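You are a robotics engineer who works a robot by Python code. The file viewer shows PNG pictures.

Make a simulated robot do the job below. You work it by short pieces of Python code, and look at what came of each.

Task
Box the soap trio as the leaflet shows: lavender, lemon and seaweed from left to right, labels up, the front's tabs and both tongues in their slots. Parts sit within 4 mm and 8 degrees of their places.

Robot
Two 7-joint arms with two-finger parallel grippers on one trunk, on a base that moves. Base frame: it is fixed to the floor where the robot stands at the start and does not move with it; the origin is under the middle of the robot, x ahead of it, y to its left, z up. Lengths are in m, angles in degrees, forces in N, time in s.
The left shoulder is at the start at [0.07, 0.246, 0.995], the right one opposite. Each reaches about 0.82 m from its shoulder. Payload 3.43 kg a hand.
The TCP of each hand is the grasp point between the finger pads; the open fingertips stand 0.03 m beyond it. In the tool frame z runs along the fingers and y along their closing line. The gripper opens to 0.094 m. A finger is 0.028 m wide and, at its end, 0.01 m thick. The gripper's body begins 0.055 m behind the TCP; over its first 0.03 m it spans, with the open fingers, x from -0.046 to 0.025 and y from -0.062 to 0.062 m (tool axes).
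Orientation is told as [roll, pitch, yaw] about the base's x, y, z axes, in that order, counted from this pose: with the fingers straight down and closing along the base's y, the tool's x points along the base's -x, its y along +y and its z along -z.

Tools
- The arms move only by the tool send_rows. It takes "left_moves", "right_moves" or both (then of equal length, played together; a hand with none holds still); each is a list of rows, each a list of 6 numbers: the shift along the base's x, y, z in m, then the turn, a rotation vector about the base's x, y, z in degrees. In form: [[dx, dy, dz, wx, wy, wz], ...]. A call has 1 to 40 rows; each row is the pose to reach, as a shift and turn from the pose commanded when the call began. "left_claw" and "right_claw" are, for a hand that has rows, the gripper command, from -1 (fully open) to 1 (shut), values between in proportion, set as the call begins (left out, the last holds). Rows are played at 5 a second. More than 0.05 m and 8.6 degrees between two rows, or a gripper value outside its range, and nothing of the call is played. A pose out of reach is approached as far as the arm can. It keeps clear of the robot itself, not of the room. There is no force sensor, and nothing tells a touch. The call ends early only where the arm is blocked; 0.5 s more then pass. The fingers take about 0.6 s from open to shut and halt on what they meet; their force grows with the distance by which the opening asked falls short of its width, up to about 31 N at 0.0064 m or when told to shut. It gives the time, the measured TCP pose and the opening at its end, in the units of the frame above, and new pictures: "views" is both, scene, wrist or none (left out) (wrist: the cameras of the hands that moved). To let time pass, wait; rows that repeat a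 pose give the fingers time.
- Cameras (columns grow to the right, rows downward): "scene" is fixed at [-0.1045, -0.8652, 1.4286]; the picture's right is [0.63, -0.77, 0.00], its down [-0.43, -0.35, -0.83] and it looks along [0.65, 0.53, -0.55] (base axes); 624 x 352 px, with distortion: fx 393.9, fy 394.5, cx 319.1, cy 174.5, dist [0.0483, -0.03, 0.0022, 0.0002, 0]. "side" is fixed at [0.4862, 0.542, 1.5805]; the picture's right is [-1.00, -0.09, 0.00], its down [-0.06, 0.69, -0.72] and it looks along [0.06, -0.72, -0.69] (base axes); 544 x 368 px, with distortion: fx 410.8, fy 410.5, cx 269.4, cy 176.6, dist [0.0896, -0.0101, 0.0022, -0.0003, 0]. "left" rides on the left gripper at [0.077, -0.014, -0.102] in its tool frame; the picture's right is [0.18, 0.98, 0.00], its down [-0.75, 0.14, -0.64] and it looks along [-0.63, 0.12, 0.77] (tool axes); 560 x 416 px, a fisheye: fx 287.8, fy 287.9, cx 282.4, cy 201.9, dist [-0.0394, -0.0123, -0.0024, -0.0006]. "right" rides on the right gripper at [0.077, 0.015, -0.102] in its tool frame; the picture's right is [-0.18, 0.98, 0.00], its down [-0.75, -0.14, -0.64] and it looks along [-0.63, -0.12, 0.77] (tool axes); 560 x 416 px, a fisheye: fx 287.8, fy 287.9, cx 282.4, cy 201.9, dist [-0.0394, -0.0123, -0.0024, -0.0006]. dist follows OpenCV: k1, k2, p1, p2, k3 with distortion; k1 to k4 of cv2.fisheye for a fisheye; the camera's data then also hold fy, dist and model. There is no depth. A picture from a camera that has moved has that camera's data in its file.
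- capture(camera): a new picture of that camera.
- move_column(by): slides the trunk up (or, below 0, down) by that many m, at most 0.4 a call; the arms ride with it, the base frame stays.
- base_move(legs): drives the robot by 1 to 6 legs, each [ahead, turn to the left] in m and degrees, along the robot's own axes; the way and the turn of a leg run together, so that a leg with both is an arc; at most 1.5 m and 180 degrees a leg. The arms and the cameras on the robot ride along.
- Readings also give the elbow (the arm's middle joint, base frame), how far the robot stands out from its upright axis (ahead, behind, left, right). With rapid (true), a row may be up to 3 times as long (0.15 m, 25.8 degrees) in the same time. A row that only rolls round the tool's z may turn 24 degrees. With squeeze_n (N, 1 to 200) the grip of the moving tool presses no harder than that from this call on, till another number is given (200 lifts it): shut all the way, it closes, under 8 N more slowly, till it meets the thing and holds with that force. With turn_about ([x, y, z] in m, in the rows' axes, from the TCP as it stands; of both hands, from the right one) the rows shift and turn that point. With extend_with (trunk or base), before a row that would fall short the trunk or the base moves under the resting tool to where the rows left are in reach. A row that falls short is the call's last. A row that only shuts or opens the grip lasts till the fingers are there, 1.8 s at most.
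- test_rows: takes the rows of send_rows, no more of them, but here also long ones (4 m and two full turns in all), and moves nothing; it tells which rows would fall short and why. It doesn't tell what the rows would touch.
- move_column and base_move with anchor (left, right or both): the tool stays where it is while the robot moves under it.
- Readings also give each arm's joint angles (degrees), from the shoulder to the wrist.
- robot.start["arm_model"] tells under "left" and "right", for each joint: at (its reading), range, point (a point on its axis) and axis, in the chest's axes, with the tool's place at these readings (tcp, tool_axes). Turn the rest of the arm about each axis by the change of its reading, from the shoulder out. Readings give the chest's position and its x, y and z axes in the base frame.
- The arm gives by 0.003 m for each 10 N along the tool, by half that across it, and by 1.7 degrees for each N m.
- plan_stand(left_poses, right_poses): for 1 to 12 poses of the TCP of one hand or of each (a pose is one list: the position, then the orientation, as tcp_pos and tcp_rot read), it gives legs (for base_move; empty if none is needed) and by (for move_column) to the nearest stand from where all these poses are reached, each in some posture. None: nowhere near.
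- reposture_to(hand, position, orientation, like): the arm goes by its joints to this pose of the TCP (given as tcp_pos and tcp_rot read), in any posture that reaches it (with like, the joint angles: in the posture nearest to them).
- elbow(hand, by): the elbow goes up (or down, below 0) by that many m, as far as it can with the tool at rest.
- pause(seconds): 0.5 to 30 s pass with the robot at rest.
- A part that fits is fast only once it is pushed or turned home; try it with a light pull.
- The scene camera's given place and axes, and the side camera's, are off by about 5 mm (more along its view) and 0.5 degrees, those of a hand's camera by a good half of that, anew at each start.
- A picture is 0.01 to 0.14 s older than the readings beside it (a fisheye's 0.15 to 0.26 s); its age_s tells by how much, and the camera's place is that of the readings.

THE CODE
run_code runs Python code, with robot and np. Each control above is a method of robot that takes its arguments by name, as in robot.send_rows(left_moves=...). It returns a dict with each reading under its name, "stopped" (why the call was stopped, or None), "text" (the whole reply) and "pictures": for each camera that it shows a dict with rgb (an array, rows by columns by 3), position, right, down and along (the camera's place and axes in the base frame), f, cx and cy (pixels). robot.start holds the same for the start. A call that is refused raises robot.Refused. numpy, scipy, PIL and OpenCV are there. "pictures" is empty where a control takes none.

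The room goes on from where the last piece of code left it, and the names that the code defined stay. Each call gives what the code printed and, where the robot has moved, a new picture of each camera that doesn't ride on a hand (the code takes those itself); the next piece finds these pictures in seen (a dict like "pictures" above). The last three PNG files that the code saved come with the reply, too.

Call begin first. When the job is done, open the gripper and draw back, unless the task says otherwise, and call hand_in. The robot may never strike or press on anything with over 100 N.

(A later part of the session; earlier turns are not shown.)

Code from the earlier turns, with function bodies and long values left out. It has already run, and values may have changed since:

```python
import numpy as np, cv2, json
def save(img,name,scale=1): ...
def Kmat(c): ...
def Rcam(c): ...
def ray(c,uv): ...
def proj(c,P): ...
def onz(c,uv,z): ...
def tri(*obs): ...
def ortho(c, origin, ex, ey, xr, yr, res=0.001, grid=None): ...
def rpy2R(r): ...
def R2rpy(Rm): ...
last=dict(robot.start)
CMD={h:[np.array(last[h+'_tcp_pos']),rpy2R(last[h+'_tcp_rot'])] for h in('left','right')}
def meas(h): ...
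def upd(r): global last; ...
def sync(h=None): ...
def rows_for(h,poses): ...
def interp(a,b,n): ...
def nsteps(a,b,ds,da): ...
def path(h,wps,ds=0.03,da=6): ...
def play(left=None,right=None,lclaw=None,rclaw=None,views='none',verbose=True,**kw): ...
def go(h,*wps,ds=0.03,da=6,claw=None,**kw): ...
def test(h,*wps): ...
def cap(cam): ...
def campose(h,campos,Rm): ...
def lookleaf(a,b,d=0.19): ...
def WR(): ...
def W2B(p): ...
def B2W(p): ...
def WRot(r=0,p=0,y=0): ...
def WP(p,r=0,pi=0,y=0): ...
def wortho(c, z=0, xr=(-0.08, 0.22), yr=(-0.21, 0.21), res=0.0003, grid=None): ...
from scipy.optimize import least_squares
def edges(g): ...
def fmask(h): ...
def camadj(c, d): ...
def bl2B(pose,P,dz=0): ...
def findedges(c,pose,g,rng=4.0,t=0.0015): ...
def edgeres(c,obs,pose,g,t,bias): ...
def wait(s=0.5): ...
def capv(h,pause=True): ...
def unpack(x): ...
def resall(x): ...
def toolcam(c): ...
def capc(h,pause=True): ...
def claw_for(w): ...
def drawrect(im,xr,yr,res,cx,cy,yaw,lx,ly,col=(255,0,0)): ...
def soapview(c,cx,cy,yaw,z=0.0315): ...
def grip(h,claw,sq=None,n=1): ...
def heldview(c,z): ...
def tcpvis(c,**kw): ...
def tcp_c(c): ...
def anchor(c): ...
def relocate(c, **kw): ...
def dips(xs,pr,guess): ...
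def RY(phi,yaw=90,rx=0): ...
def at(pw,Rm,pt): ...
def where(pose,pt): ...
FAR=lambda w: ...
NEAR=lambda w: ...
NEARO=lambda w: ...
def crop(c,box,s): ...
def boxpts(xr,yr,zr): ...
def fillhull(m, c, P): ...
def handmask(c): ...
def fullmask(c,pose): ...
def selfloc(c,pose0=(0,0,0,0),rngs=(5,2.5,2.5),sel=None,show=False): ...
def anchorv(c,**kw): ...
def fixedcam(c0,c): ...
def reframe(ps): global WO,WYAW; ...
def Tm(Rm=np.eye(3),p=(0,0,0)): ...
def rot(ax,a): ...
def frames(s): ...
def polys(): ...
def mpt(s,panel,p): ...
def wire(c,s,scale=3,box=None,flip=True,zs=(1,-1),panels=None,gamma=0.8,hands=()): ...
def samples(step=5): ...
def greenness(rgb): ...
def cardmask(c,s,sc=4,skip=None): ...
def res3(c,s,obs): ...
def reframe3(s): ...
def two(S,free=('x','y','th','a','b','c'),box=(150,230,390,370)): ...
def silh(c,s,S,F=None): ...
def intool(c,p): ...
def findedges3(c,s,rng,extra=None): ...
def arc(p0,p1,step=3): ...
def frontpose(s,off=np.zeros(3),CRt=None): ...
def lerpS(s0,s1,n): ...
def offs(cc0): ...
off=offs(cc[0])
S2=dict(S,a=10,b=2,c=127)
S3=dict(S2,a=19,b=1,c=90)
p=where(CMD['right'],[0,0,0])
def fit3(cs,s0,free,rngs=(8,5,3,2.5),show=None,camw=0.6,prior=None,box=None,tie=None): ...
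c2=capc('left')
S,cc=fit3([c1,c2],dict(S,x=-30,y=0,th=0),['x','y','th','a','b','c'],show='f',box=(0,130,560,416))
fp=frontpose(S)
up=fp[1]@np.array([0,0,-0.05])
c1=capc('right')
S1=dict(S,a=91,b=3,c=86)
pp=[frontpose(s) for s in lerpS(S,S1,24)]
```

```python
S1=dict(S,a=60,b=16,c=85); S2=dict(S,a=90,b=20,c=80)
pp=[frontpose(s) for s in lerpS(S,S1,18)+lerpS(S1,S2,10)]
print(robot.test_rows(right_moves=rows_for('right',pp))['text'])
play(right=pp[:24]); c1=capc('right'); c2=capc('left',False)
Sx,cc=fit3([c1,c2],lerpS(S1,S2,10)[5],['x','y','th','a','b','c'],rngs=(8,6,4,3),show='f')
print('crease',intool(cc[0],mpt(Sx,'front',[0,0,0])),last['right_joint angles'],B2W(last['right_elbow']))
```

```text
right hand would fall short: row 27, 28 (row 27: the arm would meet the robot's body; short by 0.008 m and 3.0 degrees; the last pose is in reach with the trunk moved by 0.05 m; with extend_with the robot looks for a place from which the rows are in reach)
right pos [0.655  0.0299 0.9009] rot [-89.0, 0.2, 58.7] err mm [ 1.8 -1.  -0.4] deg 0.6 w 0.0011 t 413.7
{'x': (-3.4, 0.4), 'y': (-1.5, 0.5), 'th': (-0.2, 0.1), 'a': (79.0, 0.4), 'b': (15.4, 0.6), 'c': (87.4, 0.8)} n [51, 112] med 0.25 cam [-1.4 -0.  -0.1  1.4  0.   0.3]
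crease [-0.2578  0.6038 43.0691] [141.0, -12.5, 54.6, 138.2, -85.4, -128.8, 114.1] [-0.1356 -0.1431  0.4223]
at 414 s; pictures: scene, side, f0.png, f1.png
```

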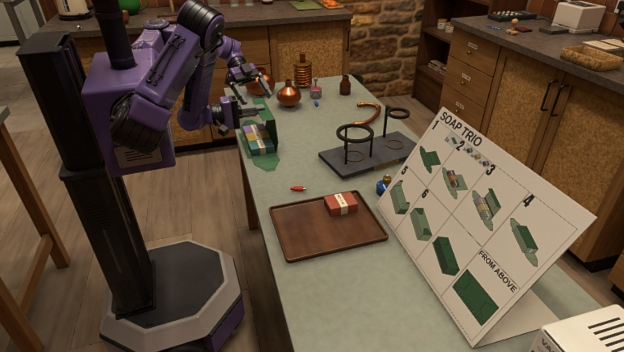

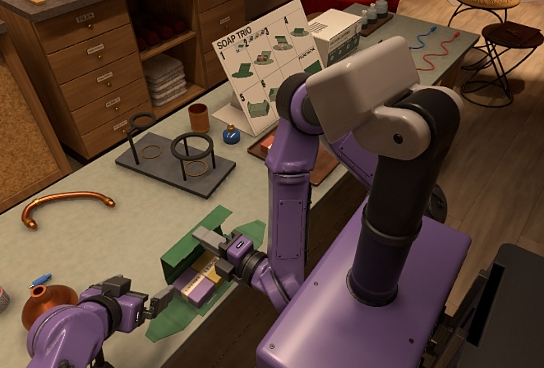

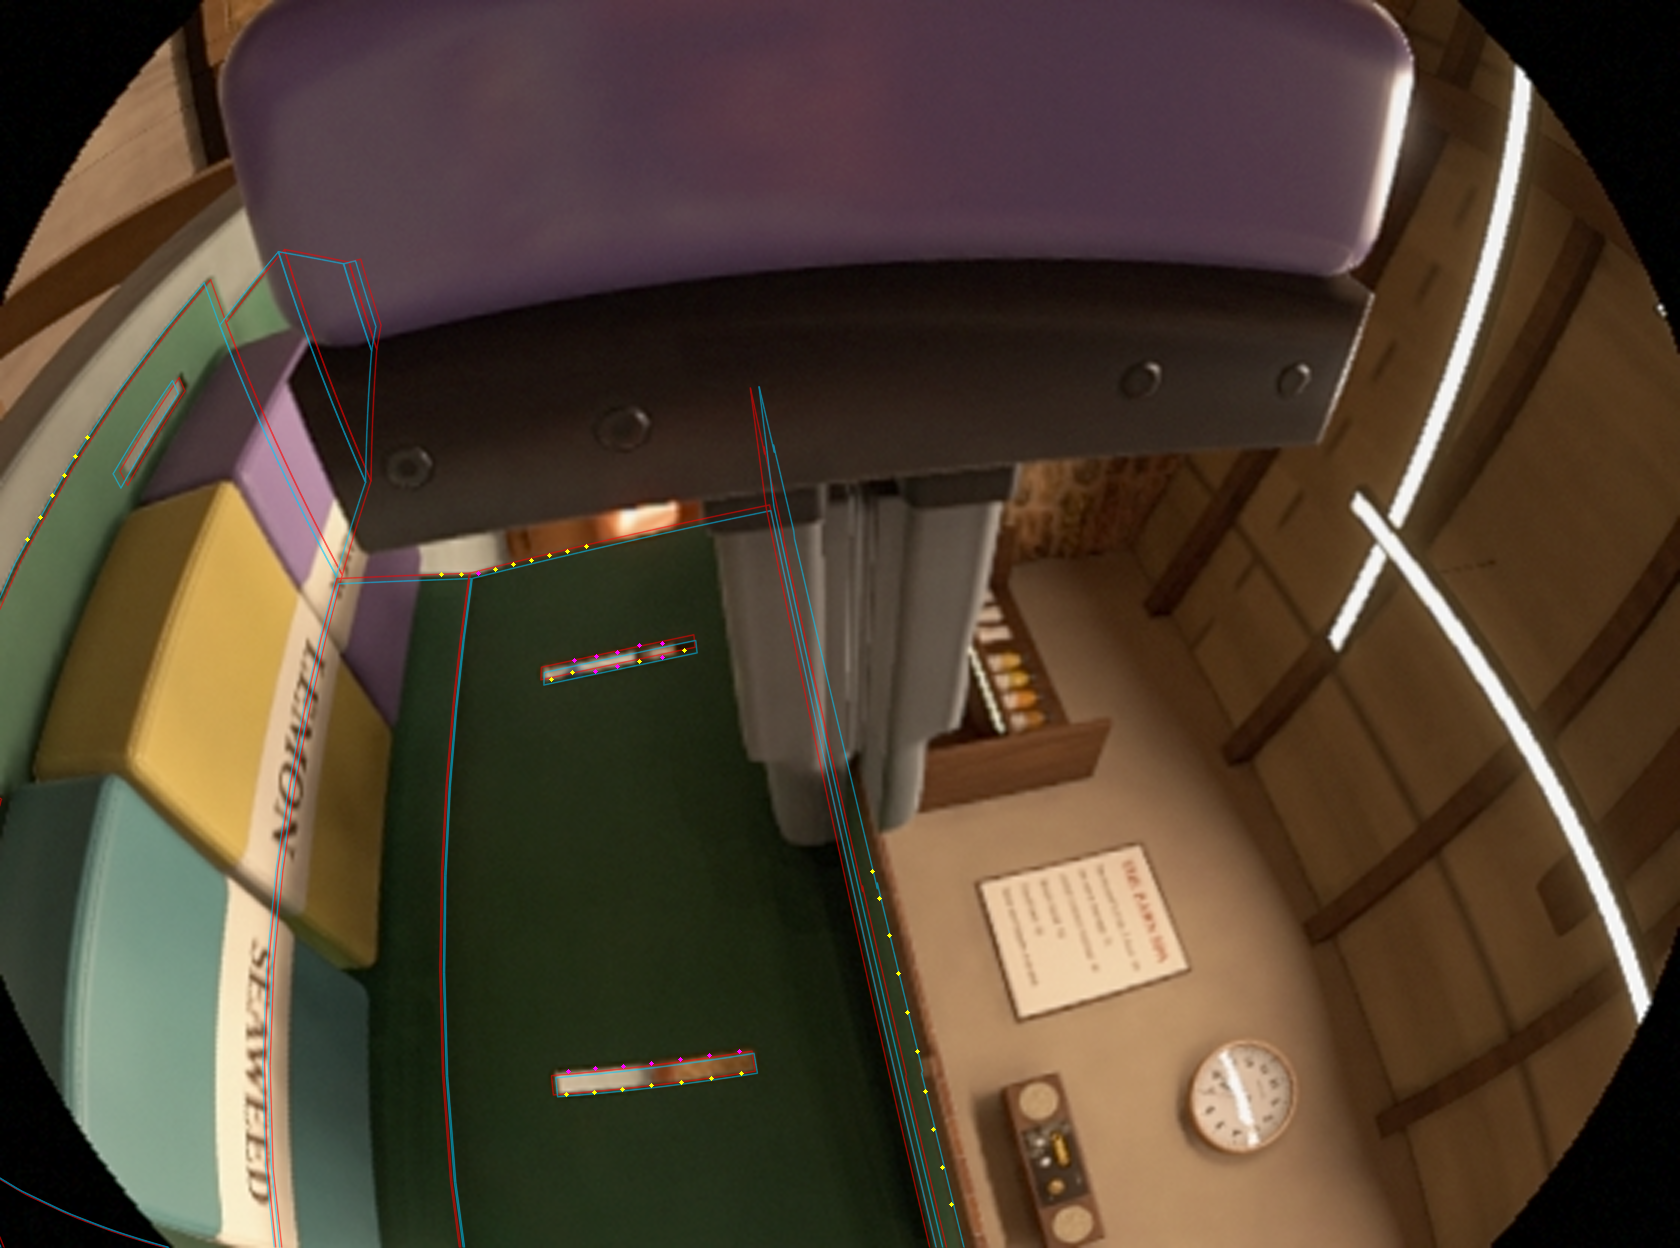

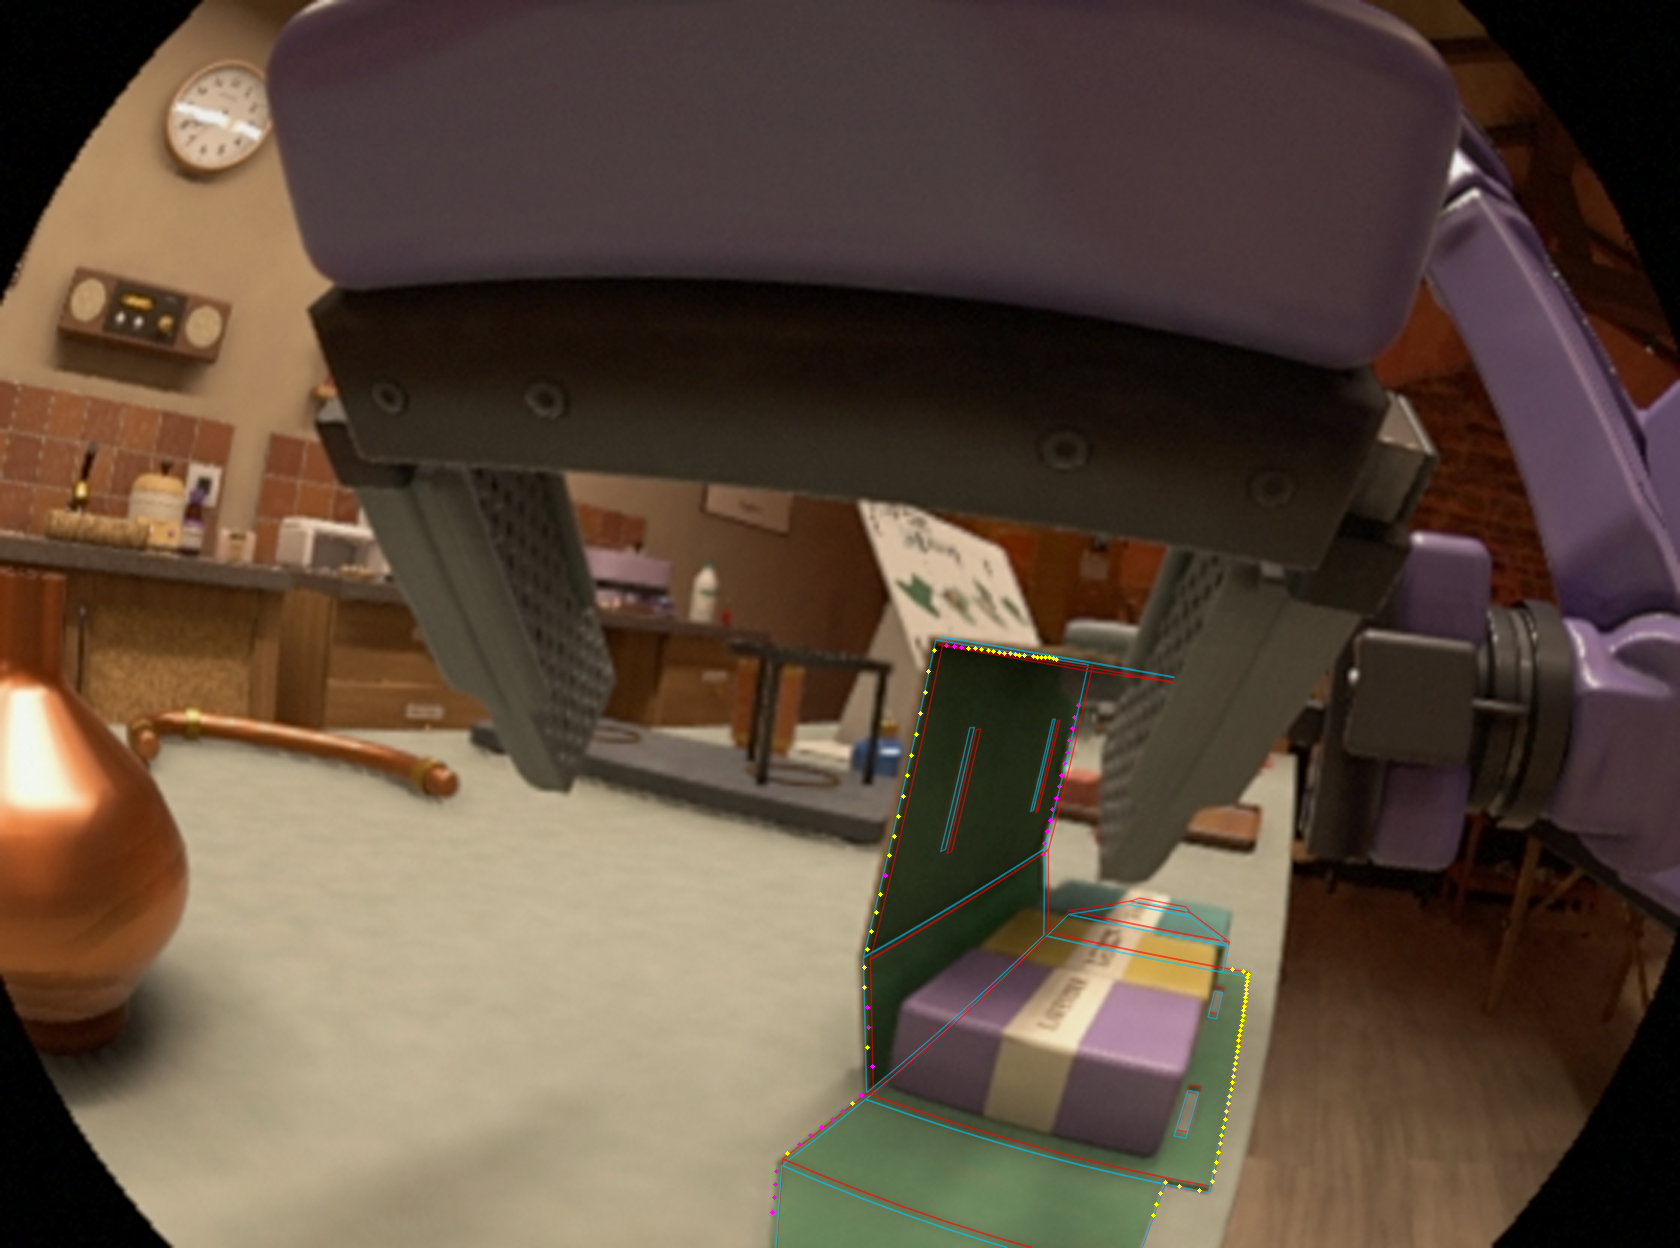

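```python
Sc=lerpS(S1,S2,10)[5]; S3=dict(S,a=53,b=3,c=91,x=-2)
play(right=[frontpose(s) for s in lerpS(Sc,S3,14)])
grip('right',claw_for(0.03))
fp=tuple(CMD['right']); go('right',(fp[0]+fp[1]@np.array([0,0,-0.04]),fp[1]),ds=0.015)
go('right',at([0,-15,200],RY(-20,60),[0,0,0]),at([0,-15,190],RY(0,0),[0,0,0]),claw=-1,da=8)
c1=capc('right'); c2=capc('left',False)
S,cc=fit3([c1,c2],S3,['x','y','th','a','b','c'],rngs=(8,6,4,3),show='f',box=(0,130,560,416))
```

```text
right pos [ 0.7198 -0.0102  0.9029] rot [-56.9, -0.1, 58.9] err mm [ 1.7 -1.7 -1.6] deg 0.2 w 0.0011 t 417.5
right pos [ 0.72   -0.0103  0.903 ] rot [-56.9, -0.1, 58.9] err mm [ 1.9 -1.8 -1.5] deg 0.2 w 0.0298 t 418.0
right pos [0.6917 0.0069 0.9237] rot [-56.9, -0.1, 58.9] err mm [ 2.3 -2.  -2.6] deg 0.2 w 0.0298 t 419.2
right pos [0.6508 0.0147 0.9691] rot [0.1, 0.2, -31.4] err mm [ 0.3 -0.3 -0. ] deg 0.3 w 0.0941 t 422.6
{'x': (-2.7, 0.4), 'y': (-0.1, 0.5), 'th': (-0.0, 0.0), 'a': (46.5, 0.5), 'b': (5.0, 0.8), 'c': (91.7, 0.5)} n [215, 135] med 0.14 cam [-0.9 -0.3  0.5  0.9  0.3 -0.5]
at 423 s; pictures: scene, side, f0.png, f1.png
```

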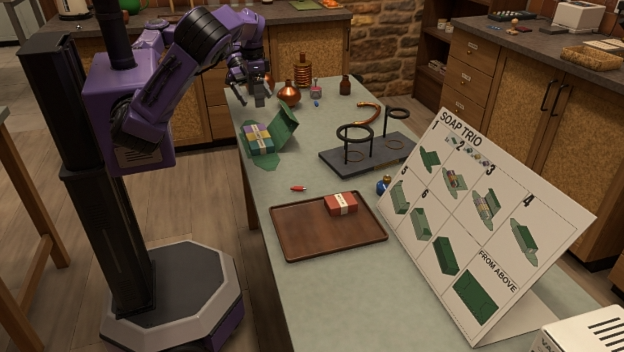

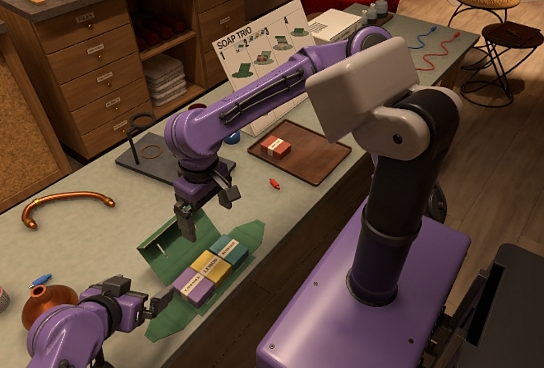

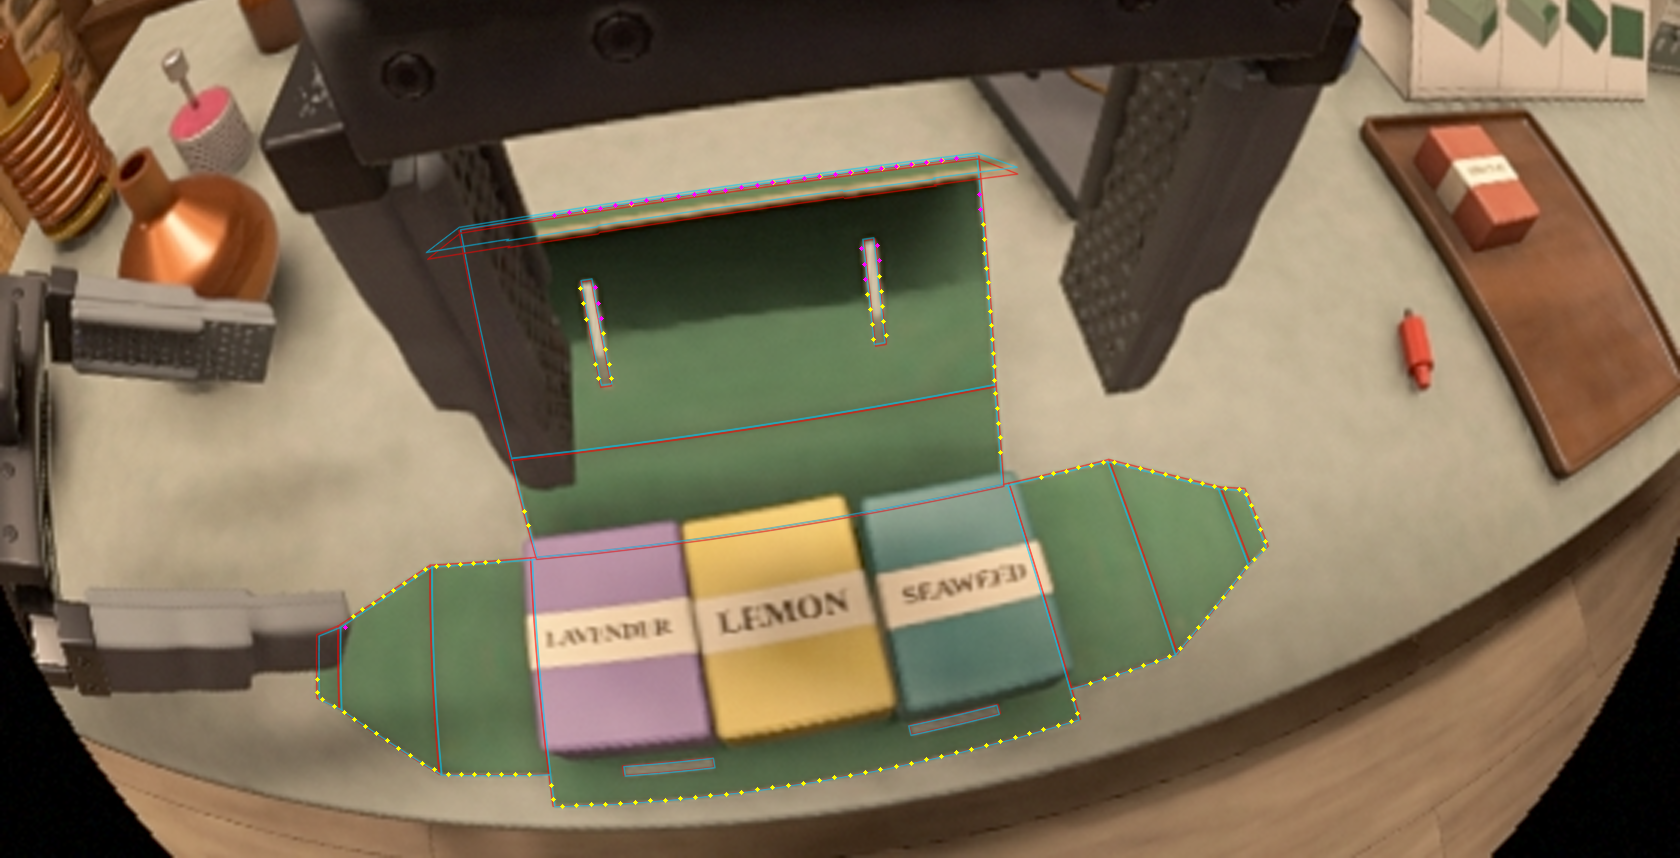

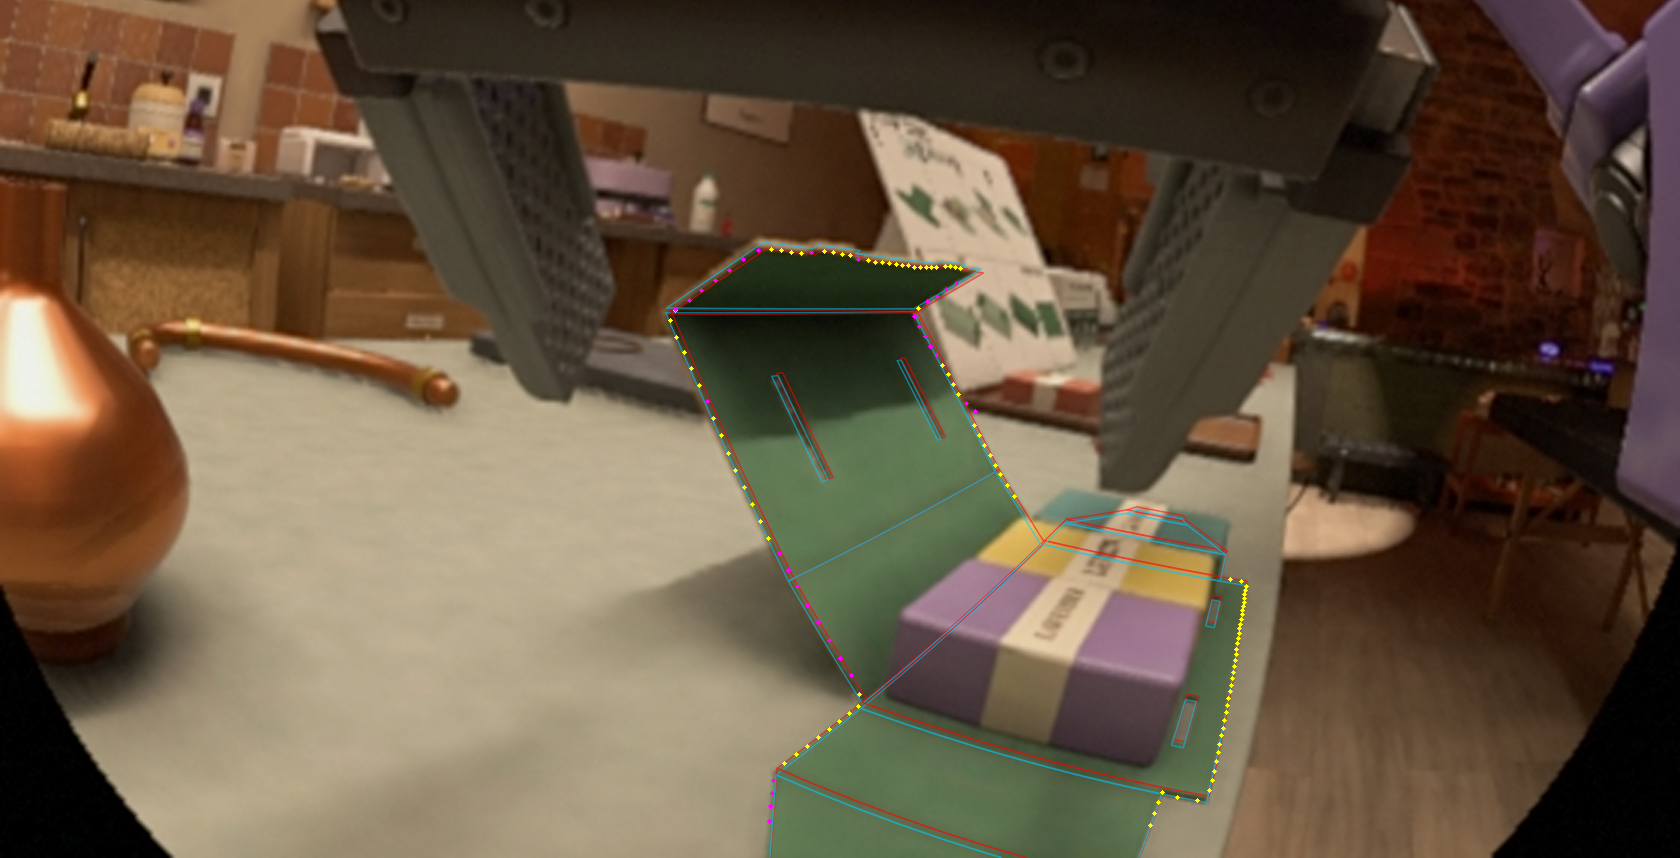

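```python
reframe3(S)
def look(h,S,free=('x','y','th'),rngs=(5,3,3),**kw):
    c=capc(h); s,cc=fit3([c],S,list(free),rngs=rngs,**kw); return s,cc[0]
def anchor3(h,S,lim=4,**kw):
    # hand position relative to the blank, which is taken to be where S says
    c=capc(h); s,cc=fit3([c],S,['th'],rngs=(6,4,3),camw=0.25,**kw); p=tcp_c(cc[0])[0]; d=p-CMD[h][0]
    print(h,'anchor',d@WR()*1e3,'read',(meas(h)[0]-CMD[h][0])@WR()*1e3)
    if np.linalg.norm(d)*1e3>lim: raise Exception('anchor too large')
    CMD[h][0]=p; return cc[0]
go('right',at([-73,0,120],RY(0,0),[0,0,31]),at([-73,0,12],RY(0,0),[0,0,31]))
c=anchor3('right',S,show='f')
```

```text
frame [0.6558 0.0291 0.7791] -31.302284989127276
right pos [0.5941 0.0671 0.8207] rot [0.0, 0.2, -31.4] err mm [ 0.6  0.1 -1.4] deg 0.2 w 0.0941 t 425.0
{'th': (-0.1, 0.1)} n [59] med 0.11 cam [-0.  -1.3 -0.6]
right anchor [ 3.1858 -1.4637 -3.1132] read [ 0.7897  0.3235 -1.2128]
Traceback (most recent call last):
  File "code60", line 12, in <module>
    c=anchor3('right',S,show='f')
  File "code60", line 9, in anchor3
    if np.linalg.norm(d)*1e3>lim: raise Exception('anchor too large')
                                  ^^^^^^^^^^^^^^^^^^^^^^^^^^^^^^^^^^^
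Exception: anchor too large
at 425 s; pictures: scene, side, f0.png
```

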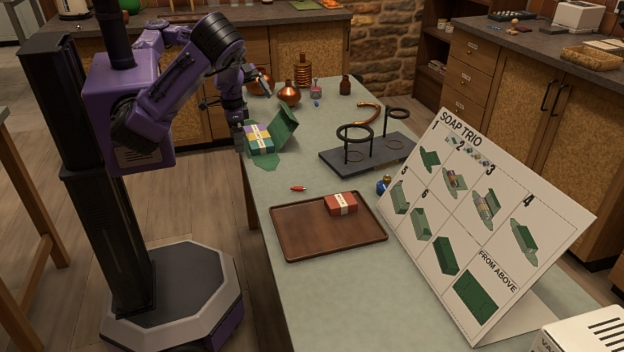

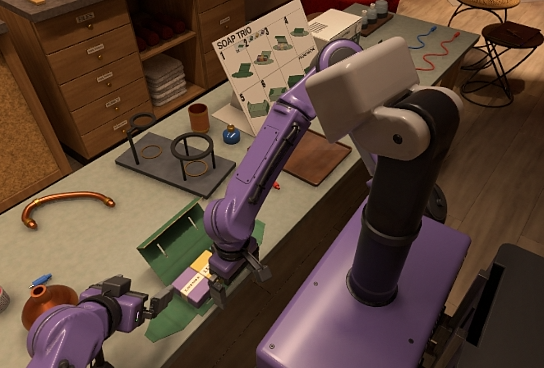

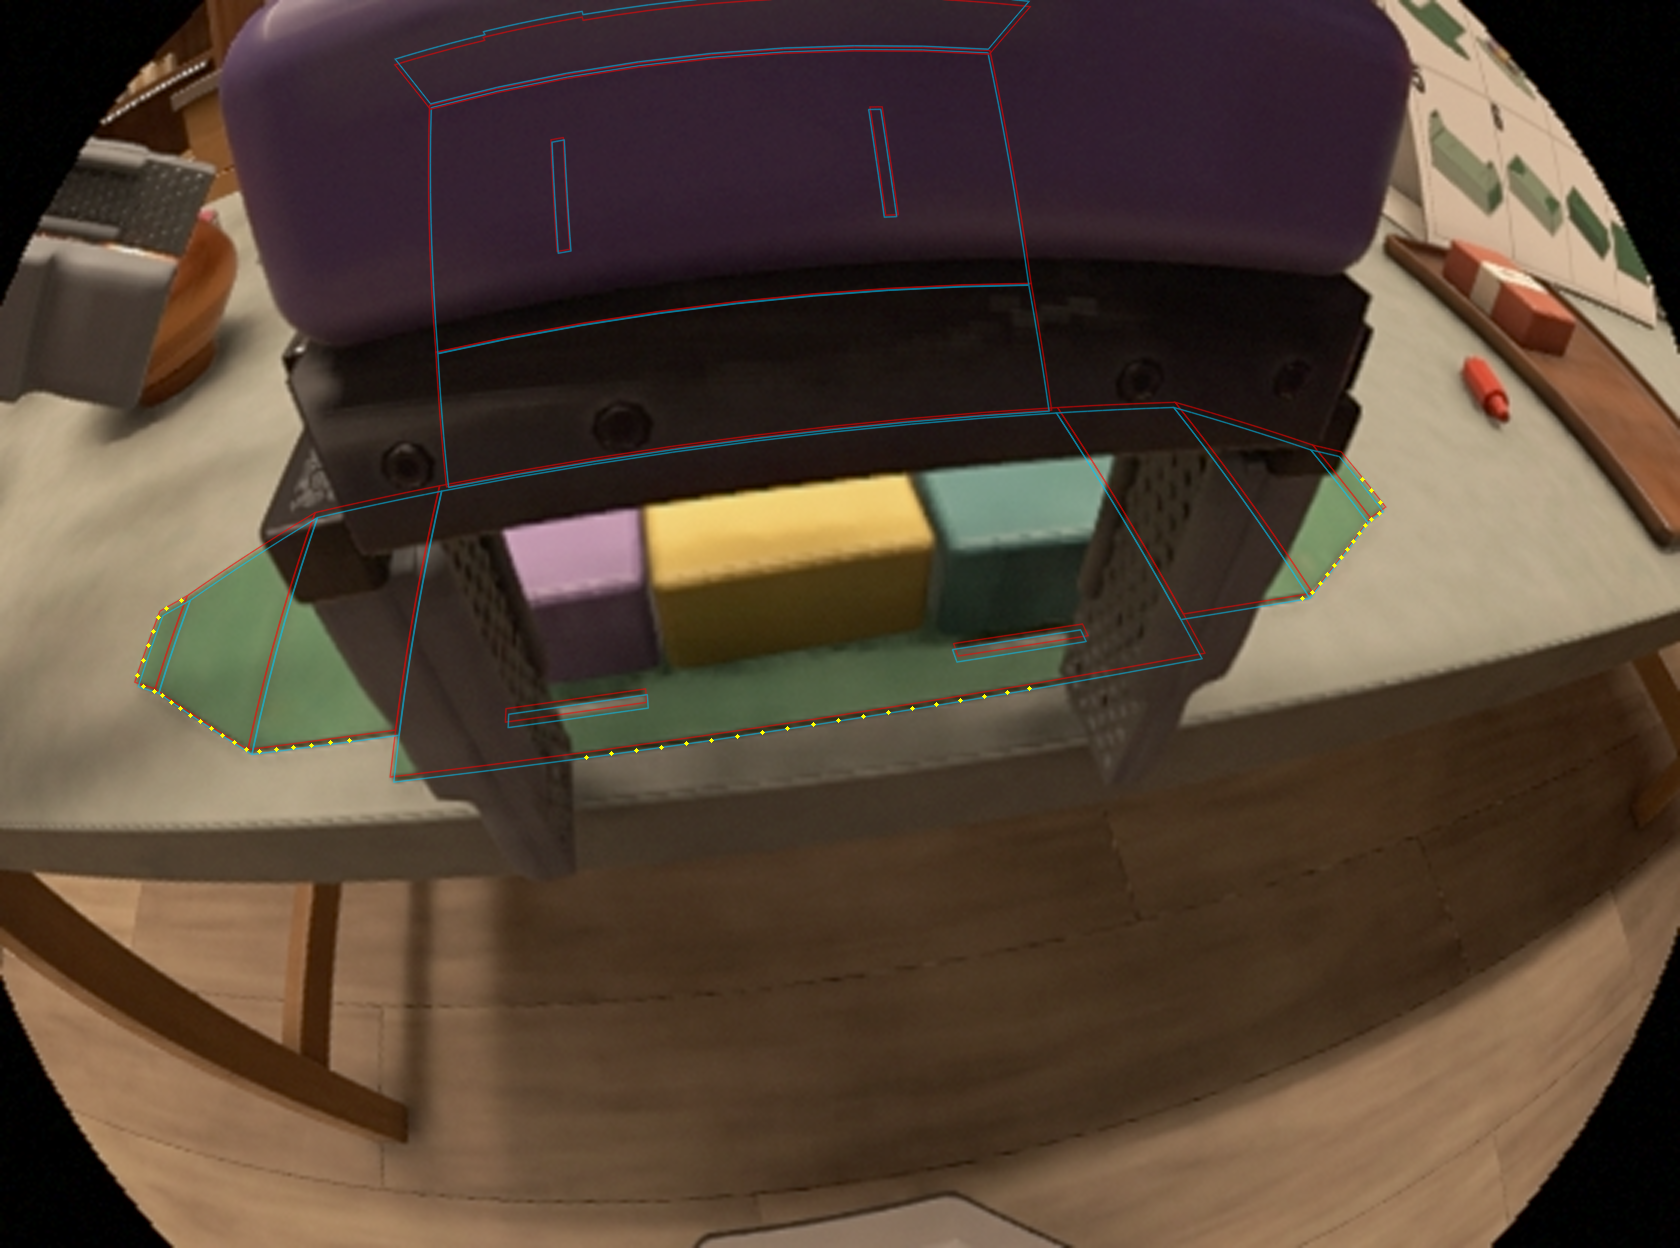

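```python
CMD['right'][0]=CMD['right'][0]+WR()@np.array([1.5,-0.5,-1.5])/1e3
def touchscan(h,posefn,zs,sel=None):
    c0=None; ps=(0,0,0,0); out=[]
    for z in zs:
        go(h,posefn(z),ds=0.005,verbose=False); c=capc(h)
        if c0 is None: c0=c
        ps,n,e=selfloc(fixedcam(c0,c),ps,sel=sel); out.append(ps[3])
        print(z,ps,n,round(e,2),'read z %.1f'%(B2W(c['tcp'][0])[2]*1e3),last[h+'_tcp_rot'])
        if len(out)>1 and out[-1]-out[-2]<0.3*(zs[len(out)-2]-z): break
    return z
FLAT=[0,1,2,3,4,5,6,12,13]
z=touchscan('right',lambda z:at([-71,0,z],RY(0,0),[0,0,31]),[3,2,1,0,-1,-2],sel=FLAT)
```

```text
3 [-0.6124  1.6683 -0.0886  0.7486] 57 0.09 read z 33.9 [0.1, 0.1, -31.4]
2 [-0.7056  1.4814 -0.0566  1.8403] 57 0.1 read z 32.5 [0.1, 0.1, -31.4]
1 [-1.0555  0.5028 -0.0623  2.9406] 58 0.1 read z 32.0 [0.1, 0.1, -31.4]
0 [-0.8297  1.3432 -0.0748  3.0282] 57 0.1 read z 31.3 [0.1, 0.1, -31.4]
at 430 s; pictures: scene, side
```

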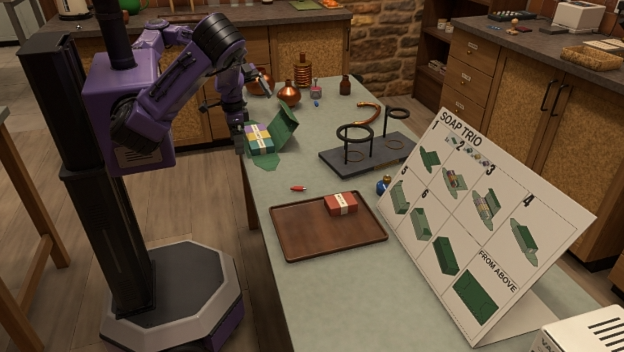

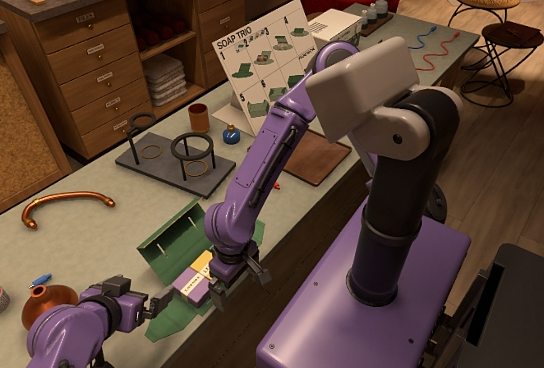

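```python
CMD['right'][0]=CMD['right'][0]+np.array([0,0,-0.9])/1e3
go('right',at([-71,0,0.2],RY(0,0),[0,0,31]),at([-32,0,0.2],RY(0,0),[0,0,31]),ds=0.004)
go('right',at([-37,0,3],RY(0,0),[0,0,31]),at([-40,0,60],RY(0,0),[0,0,31]),at([25,-15,185],RY(0,0),[0,0,0]),ds=0.02)
c1=capc('right'); c2=capc('left',False)
S,cc=fit3([c1,c2],dict(S,x=35),['x','y','th','a','b','c'],rngs=(8,6,4,3))
reframe3(S)
im=wortho(cc[0],0.029,(-0.06,0.06),(-0.1,0.1),0.00016,0.01)
for y in(-0.0565,0,0.0565): drawrect(im,(-0.06,0.06),(-0.1,0.1),0.00016,0,y,0,0.075,0.055)
save(im,'a.png')
```

```text
right pos [0.6286 0.0459 0.8122] rot [0.1, 0.2, -31.4] err mm [0.1 0.2 1.9] deg 0.2 w 0.0941 t 432.3
right pos [0.67   0.0061 0.9654] rot [0.1, 0.1, -31.4] err mm [0.6 2.8 1.3] deg 0.2 w 0.0941 t 435.1
{'x': (30.9, 0.4), 'y': (0.4, 0.5), 'th': (0.1, 0.1), 'a': (60.9, 0.9), 'b': (-12.6, 1.3), 'c': (103.0, 0.8)} n [59, 73] med 0.22 cam [-0.5 -0.3  0.3  0.6  0.3 -0.2]
frame [0.6824 0.0134 0.7791] -31.200519634875626
at 436 s; pictures: scene, side, a.png
```

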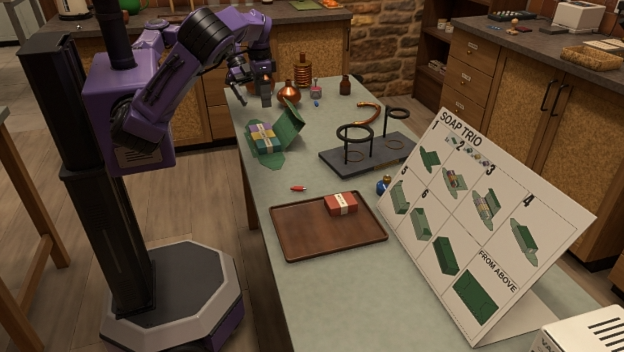

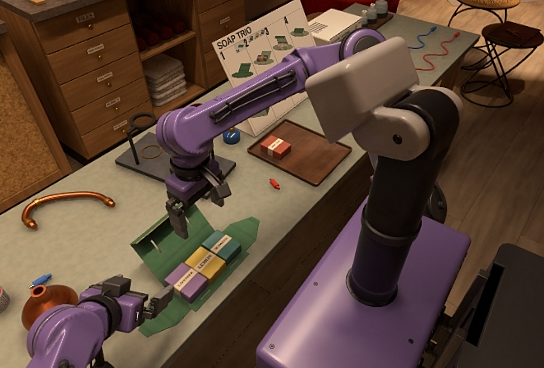

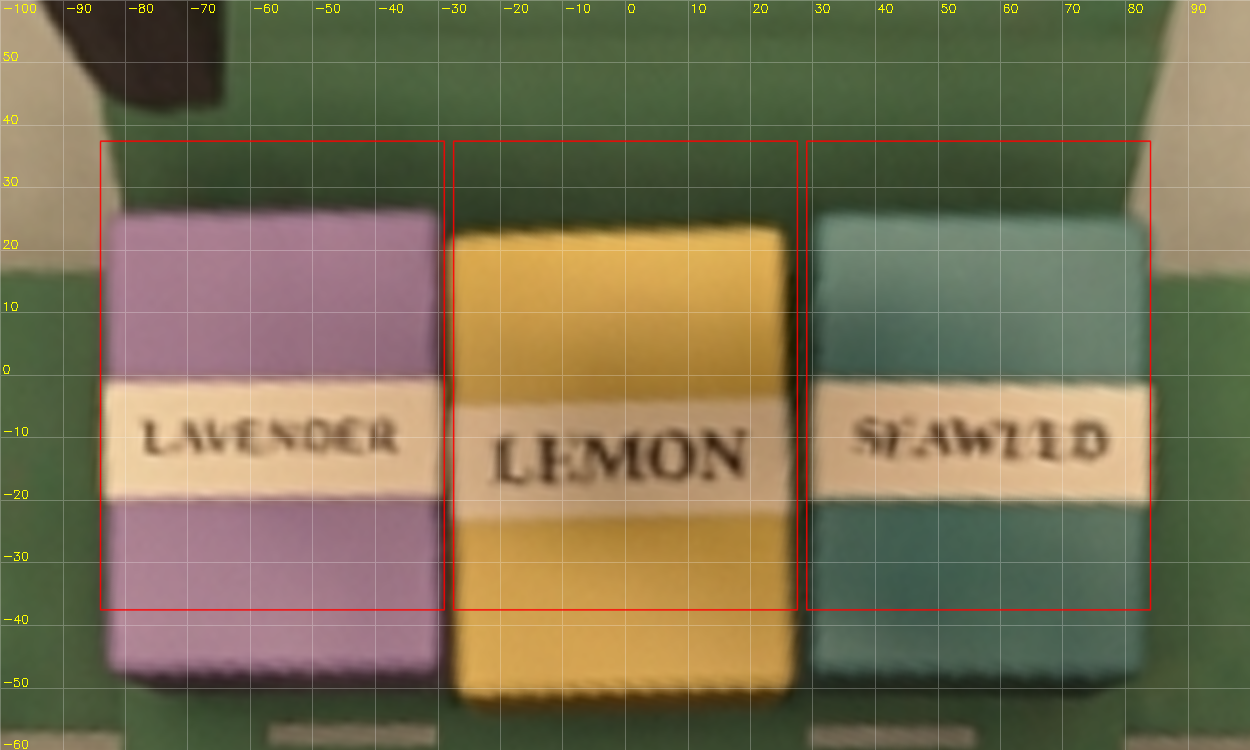

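```python
S.update(a=46.5,b=5,c=91.7)
S,cc=fit3([c1,c2],dict(S,x=-14),['x','y','th','a','b','c'],rngs=(8,6,4,3),show='f',box=(0,130,560,416))
reframe3(S)
def soaps(c,name='a.png'):
    im=wortho(c,0.029,(-0.06,0.06),(-0.1,0.1),0.00016,0.01)
    for y in(-0.0565,0,0.0565): drawrect(im,(-0.06,0.06),(-0.1,0.1),0.00016,0,y,0,0.075,0.055)
    save(im,name)
soaps(cc[0])
```

```text
{'x': (-13.7, 0.4), 'y': (0.6, 0.4), 'th': (-0.2, 0.0), 'a': (28.9, 0.6), 'b': (34.2, 0.7), 'c': (81.9, 0.8)} n [215, 111] med 0.13 cam [-0.3  0.2  0.3  0.3 -0.2 -0.6]
frame [0.671  0.0211 0.7791] -31.390264078648684
at 436 s; pictures: f0.png, f1.png, a.png
```

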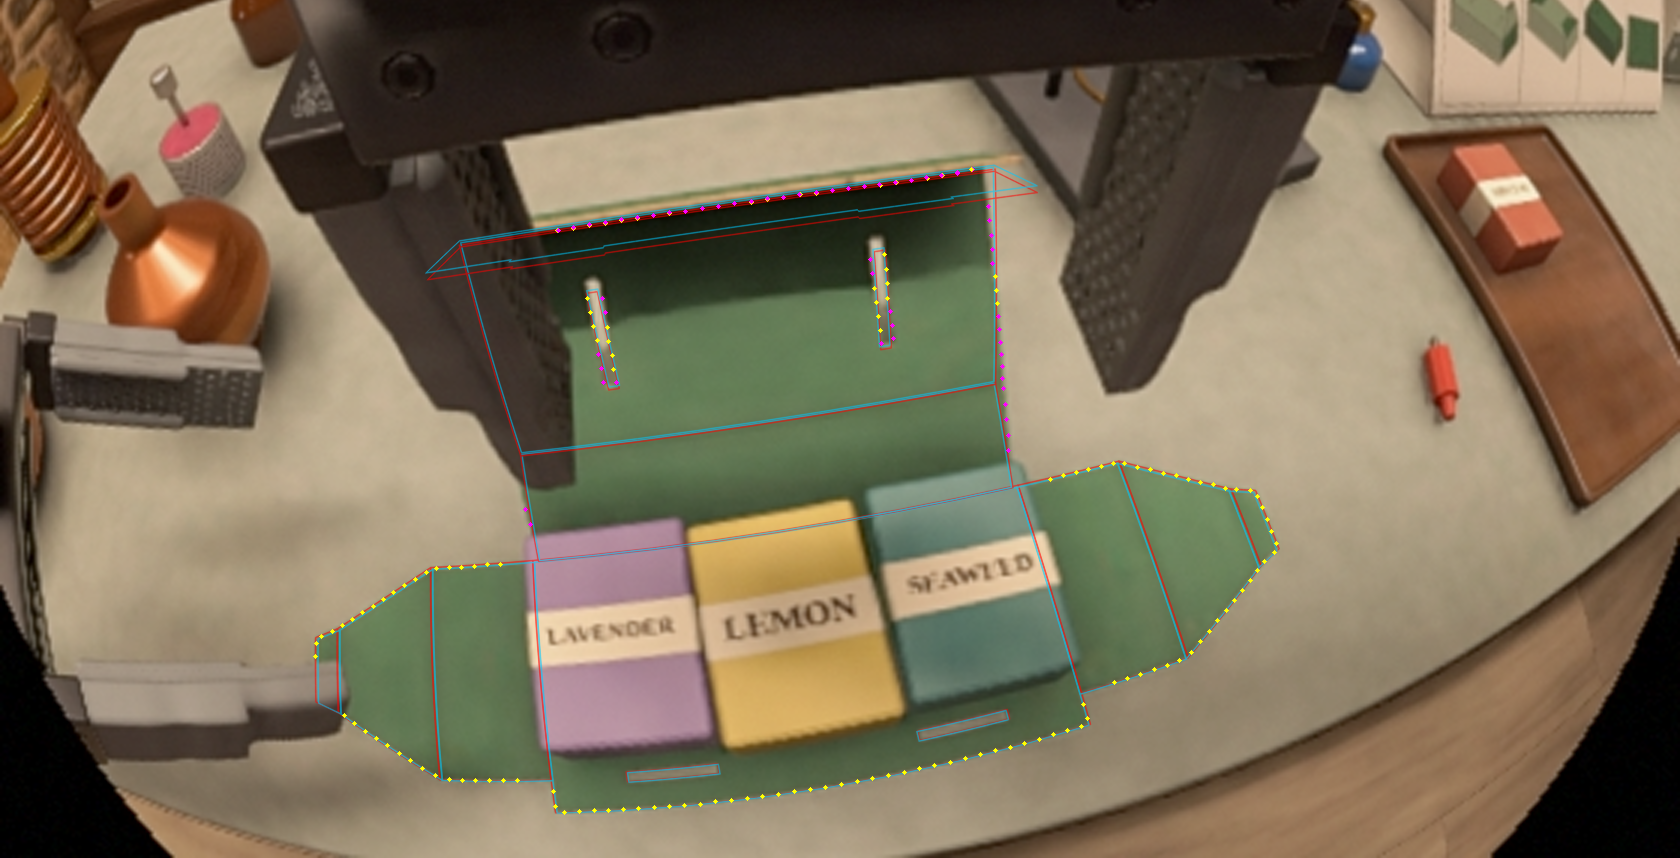

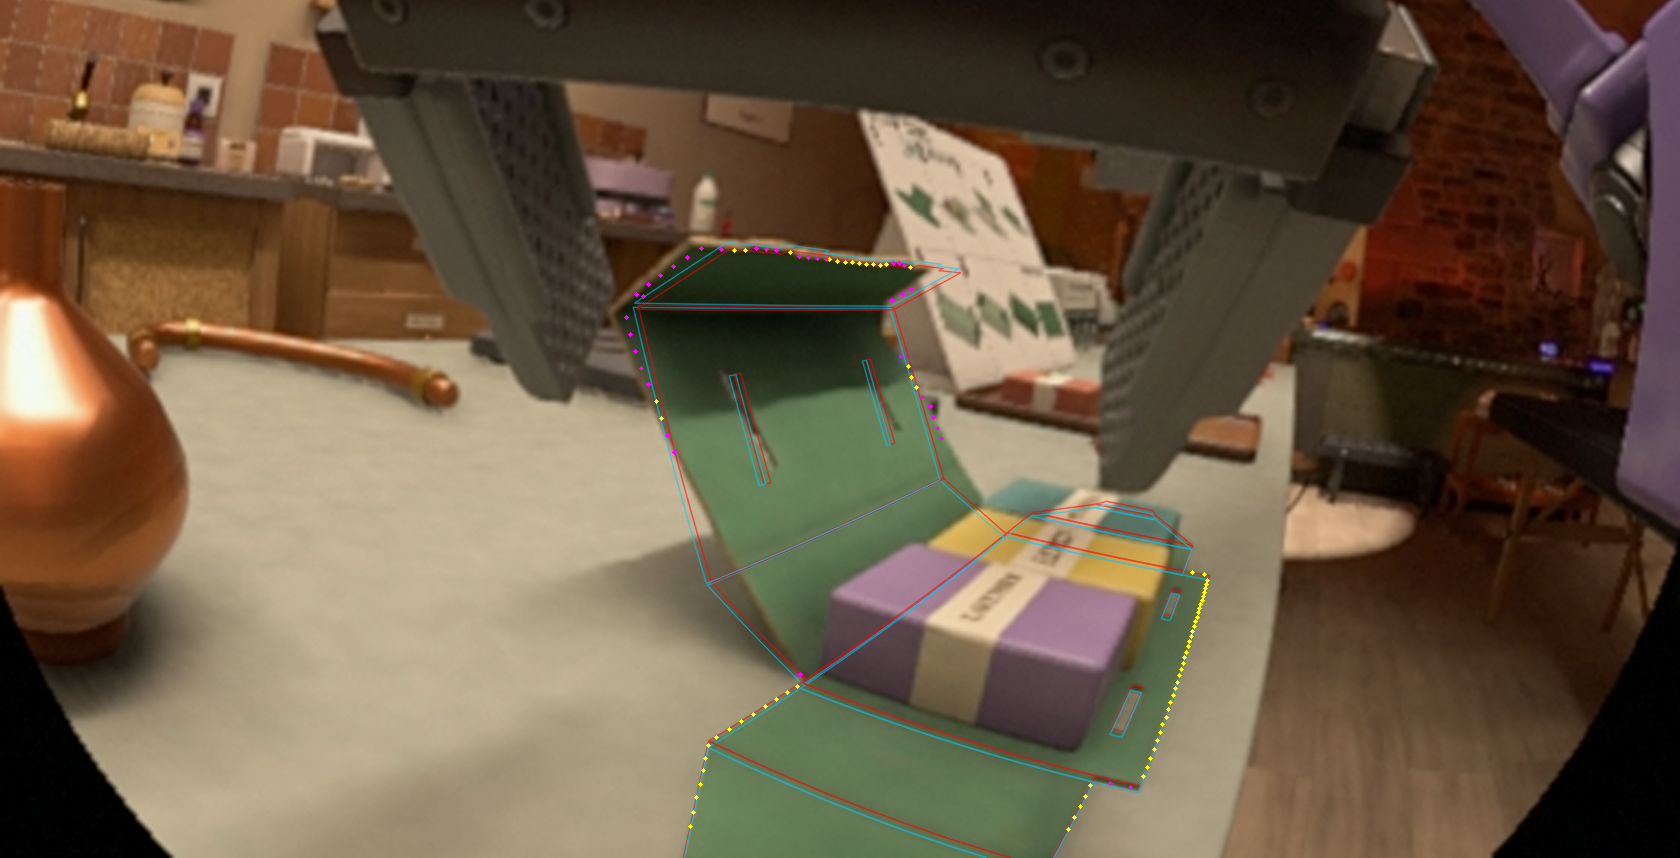

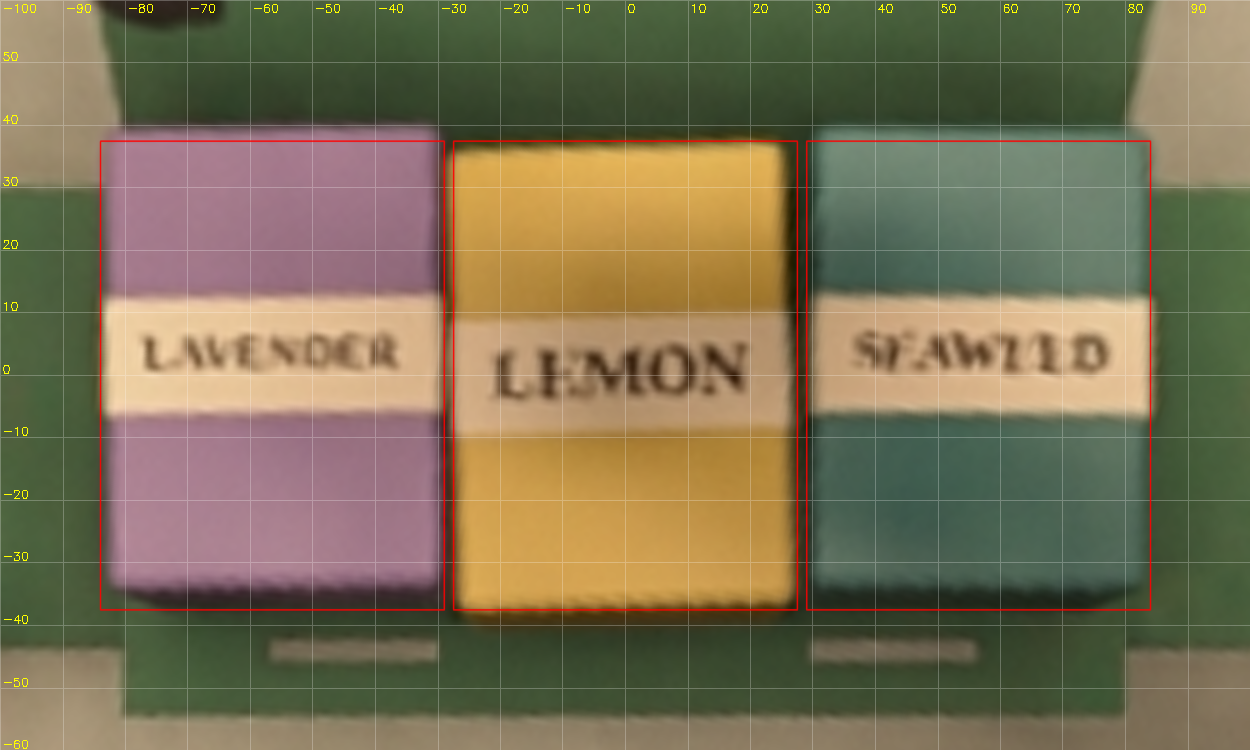

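```python
S.update(a=46.5,b=5,c=91.7)
go('left',(CMD['left'][0]+WR()@np.array([0,0.05,0.02]),CMD['left'][1]))
go('right',at([-10,-15,190],RY(0,90),[0,0,0]),at([0,-56.5,80],RY(0,90),[0,0,31]),at([0,-56.5,40],RY(0,90),[0,0,31]),claw=claw_for(0.088),da=8)
def flatanchor(h,lim=4):
    c=capc(h); p,a,n,e=tcpvis(c,sel=FLAT); d=W2B(p/1e3)-CMD[h][0]; print('vis',p,'shift',d@WR()*1e3,n,e,'read',(meas(h)[0]-CMD[h][0])@WR()*1e3,a)
    if e>0.25 or np.linalg.norm(d)*1e3>lim or n<15: raise Exception('bad anchor')
    CMD[h][0]=CMD[h][0]+d; return c
c=flatanchor('right'); save(wire(c,S,2),'a.png')
```

```text
left pos [0.787  0.1936 0.9115] rot [-0.1, -49.9, -98.7] err mm [ 2.6  0.6 -1. ] deg 0.3 w 0.0942 t 436.5
right pos [ 0.6415 -0.0282  0.8516] rot [0.0, -0.1, 58.6] err mm [-0.1 -1.   1.5] deg 0.1 w 0.0881 t 440.4
vis [  0.3889 -56.911   72.2514] shift [ 0.3889 -0.411   1.2514] 36 0.06 read [ 0.491  -0.8107  1.5872] -0.10768636255656124
at 441 s; pictures: scene, side, a.png
```

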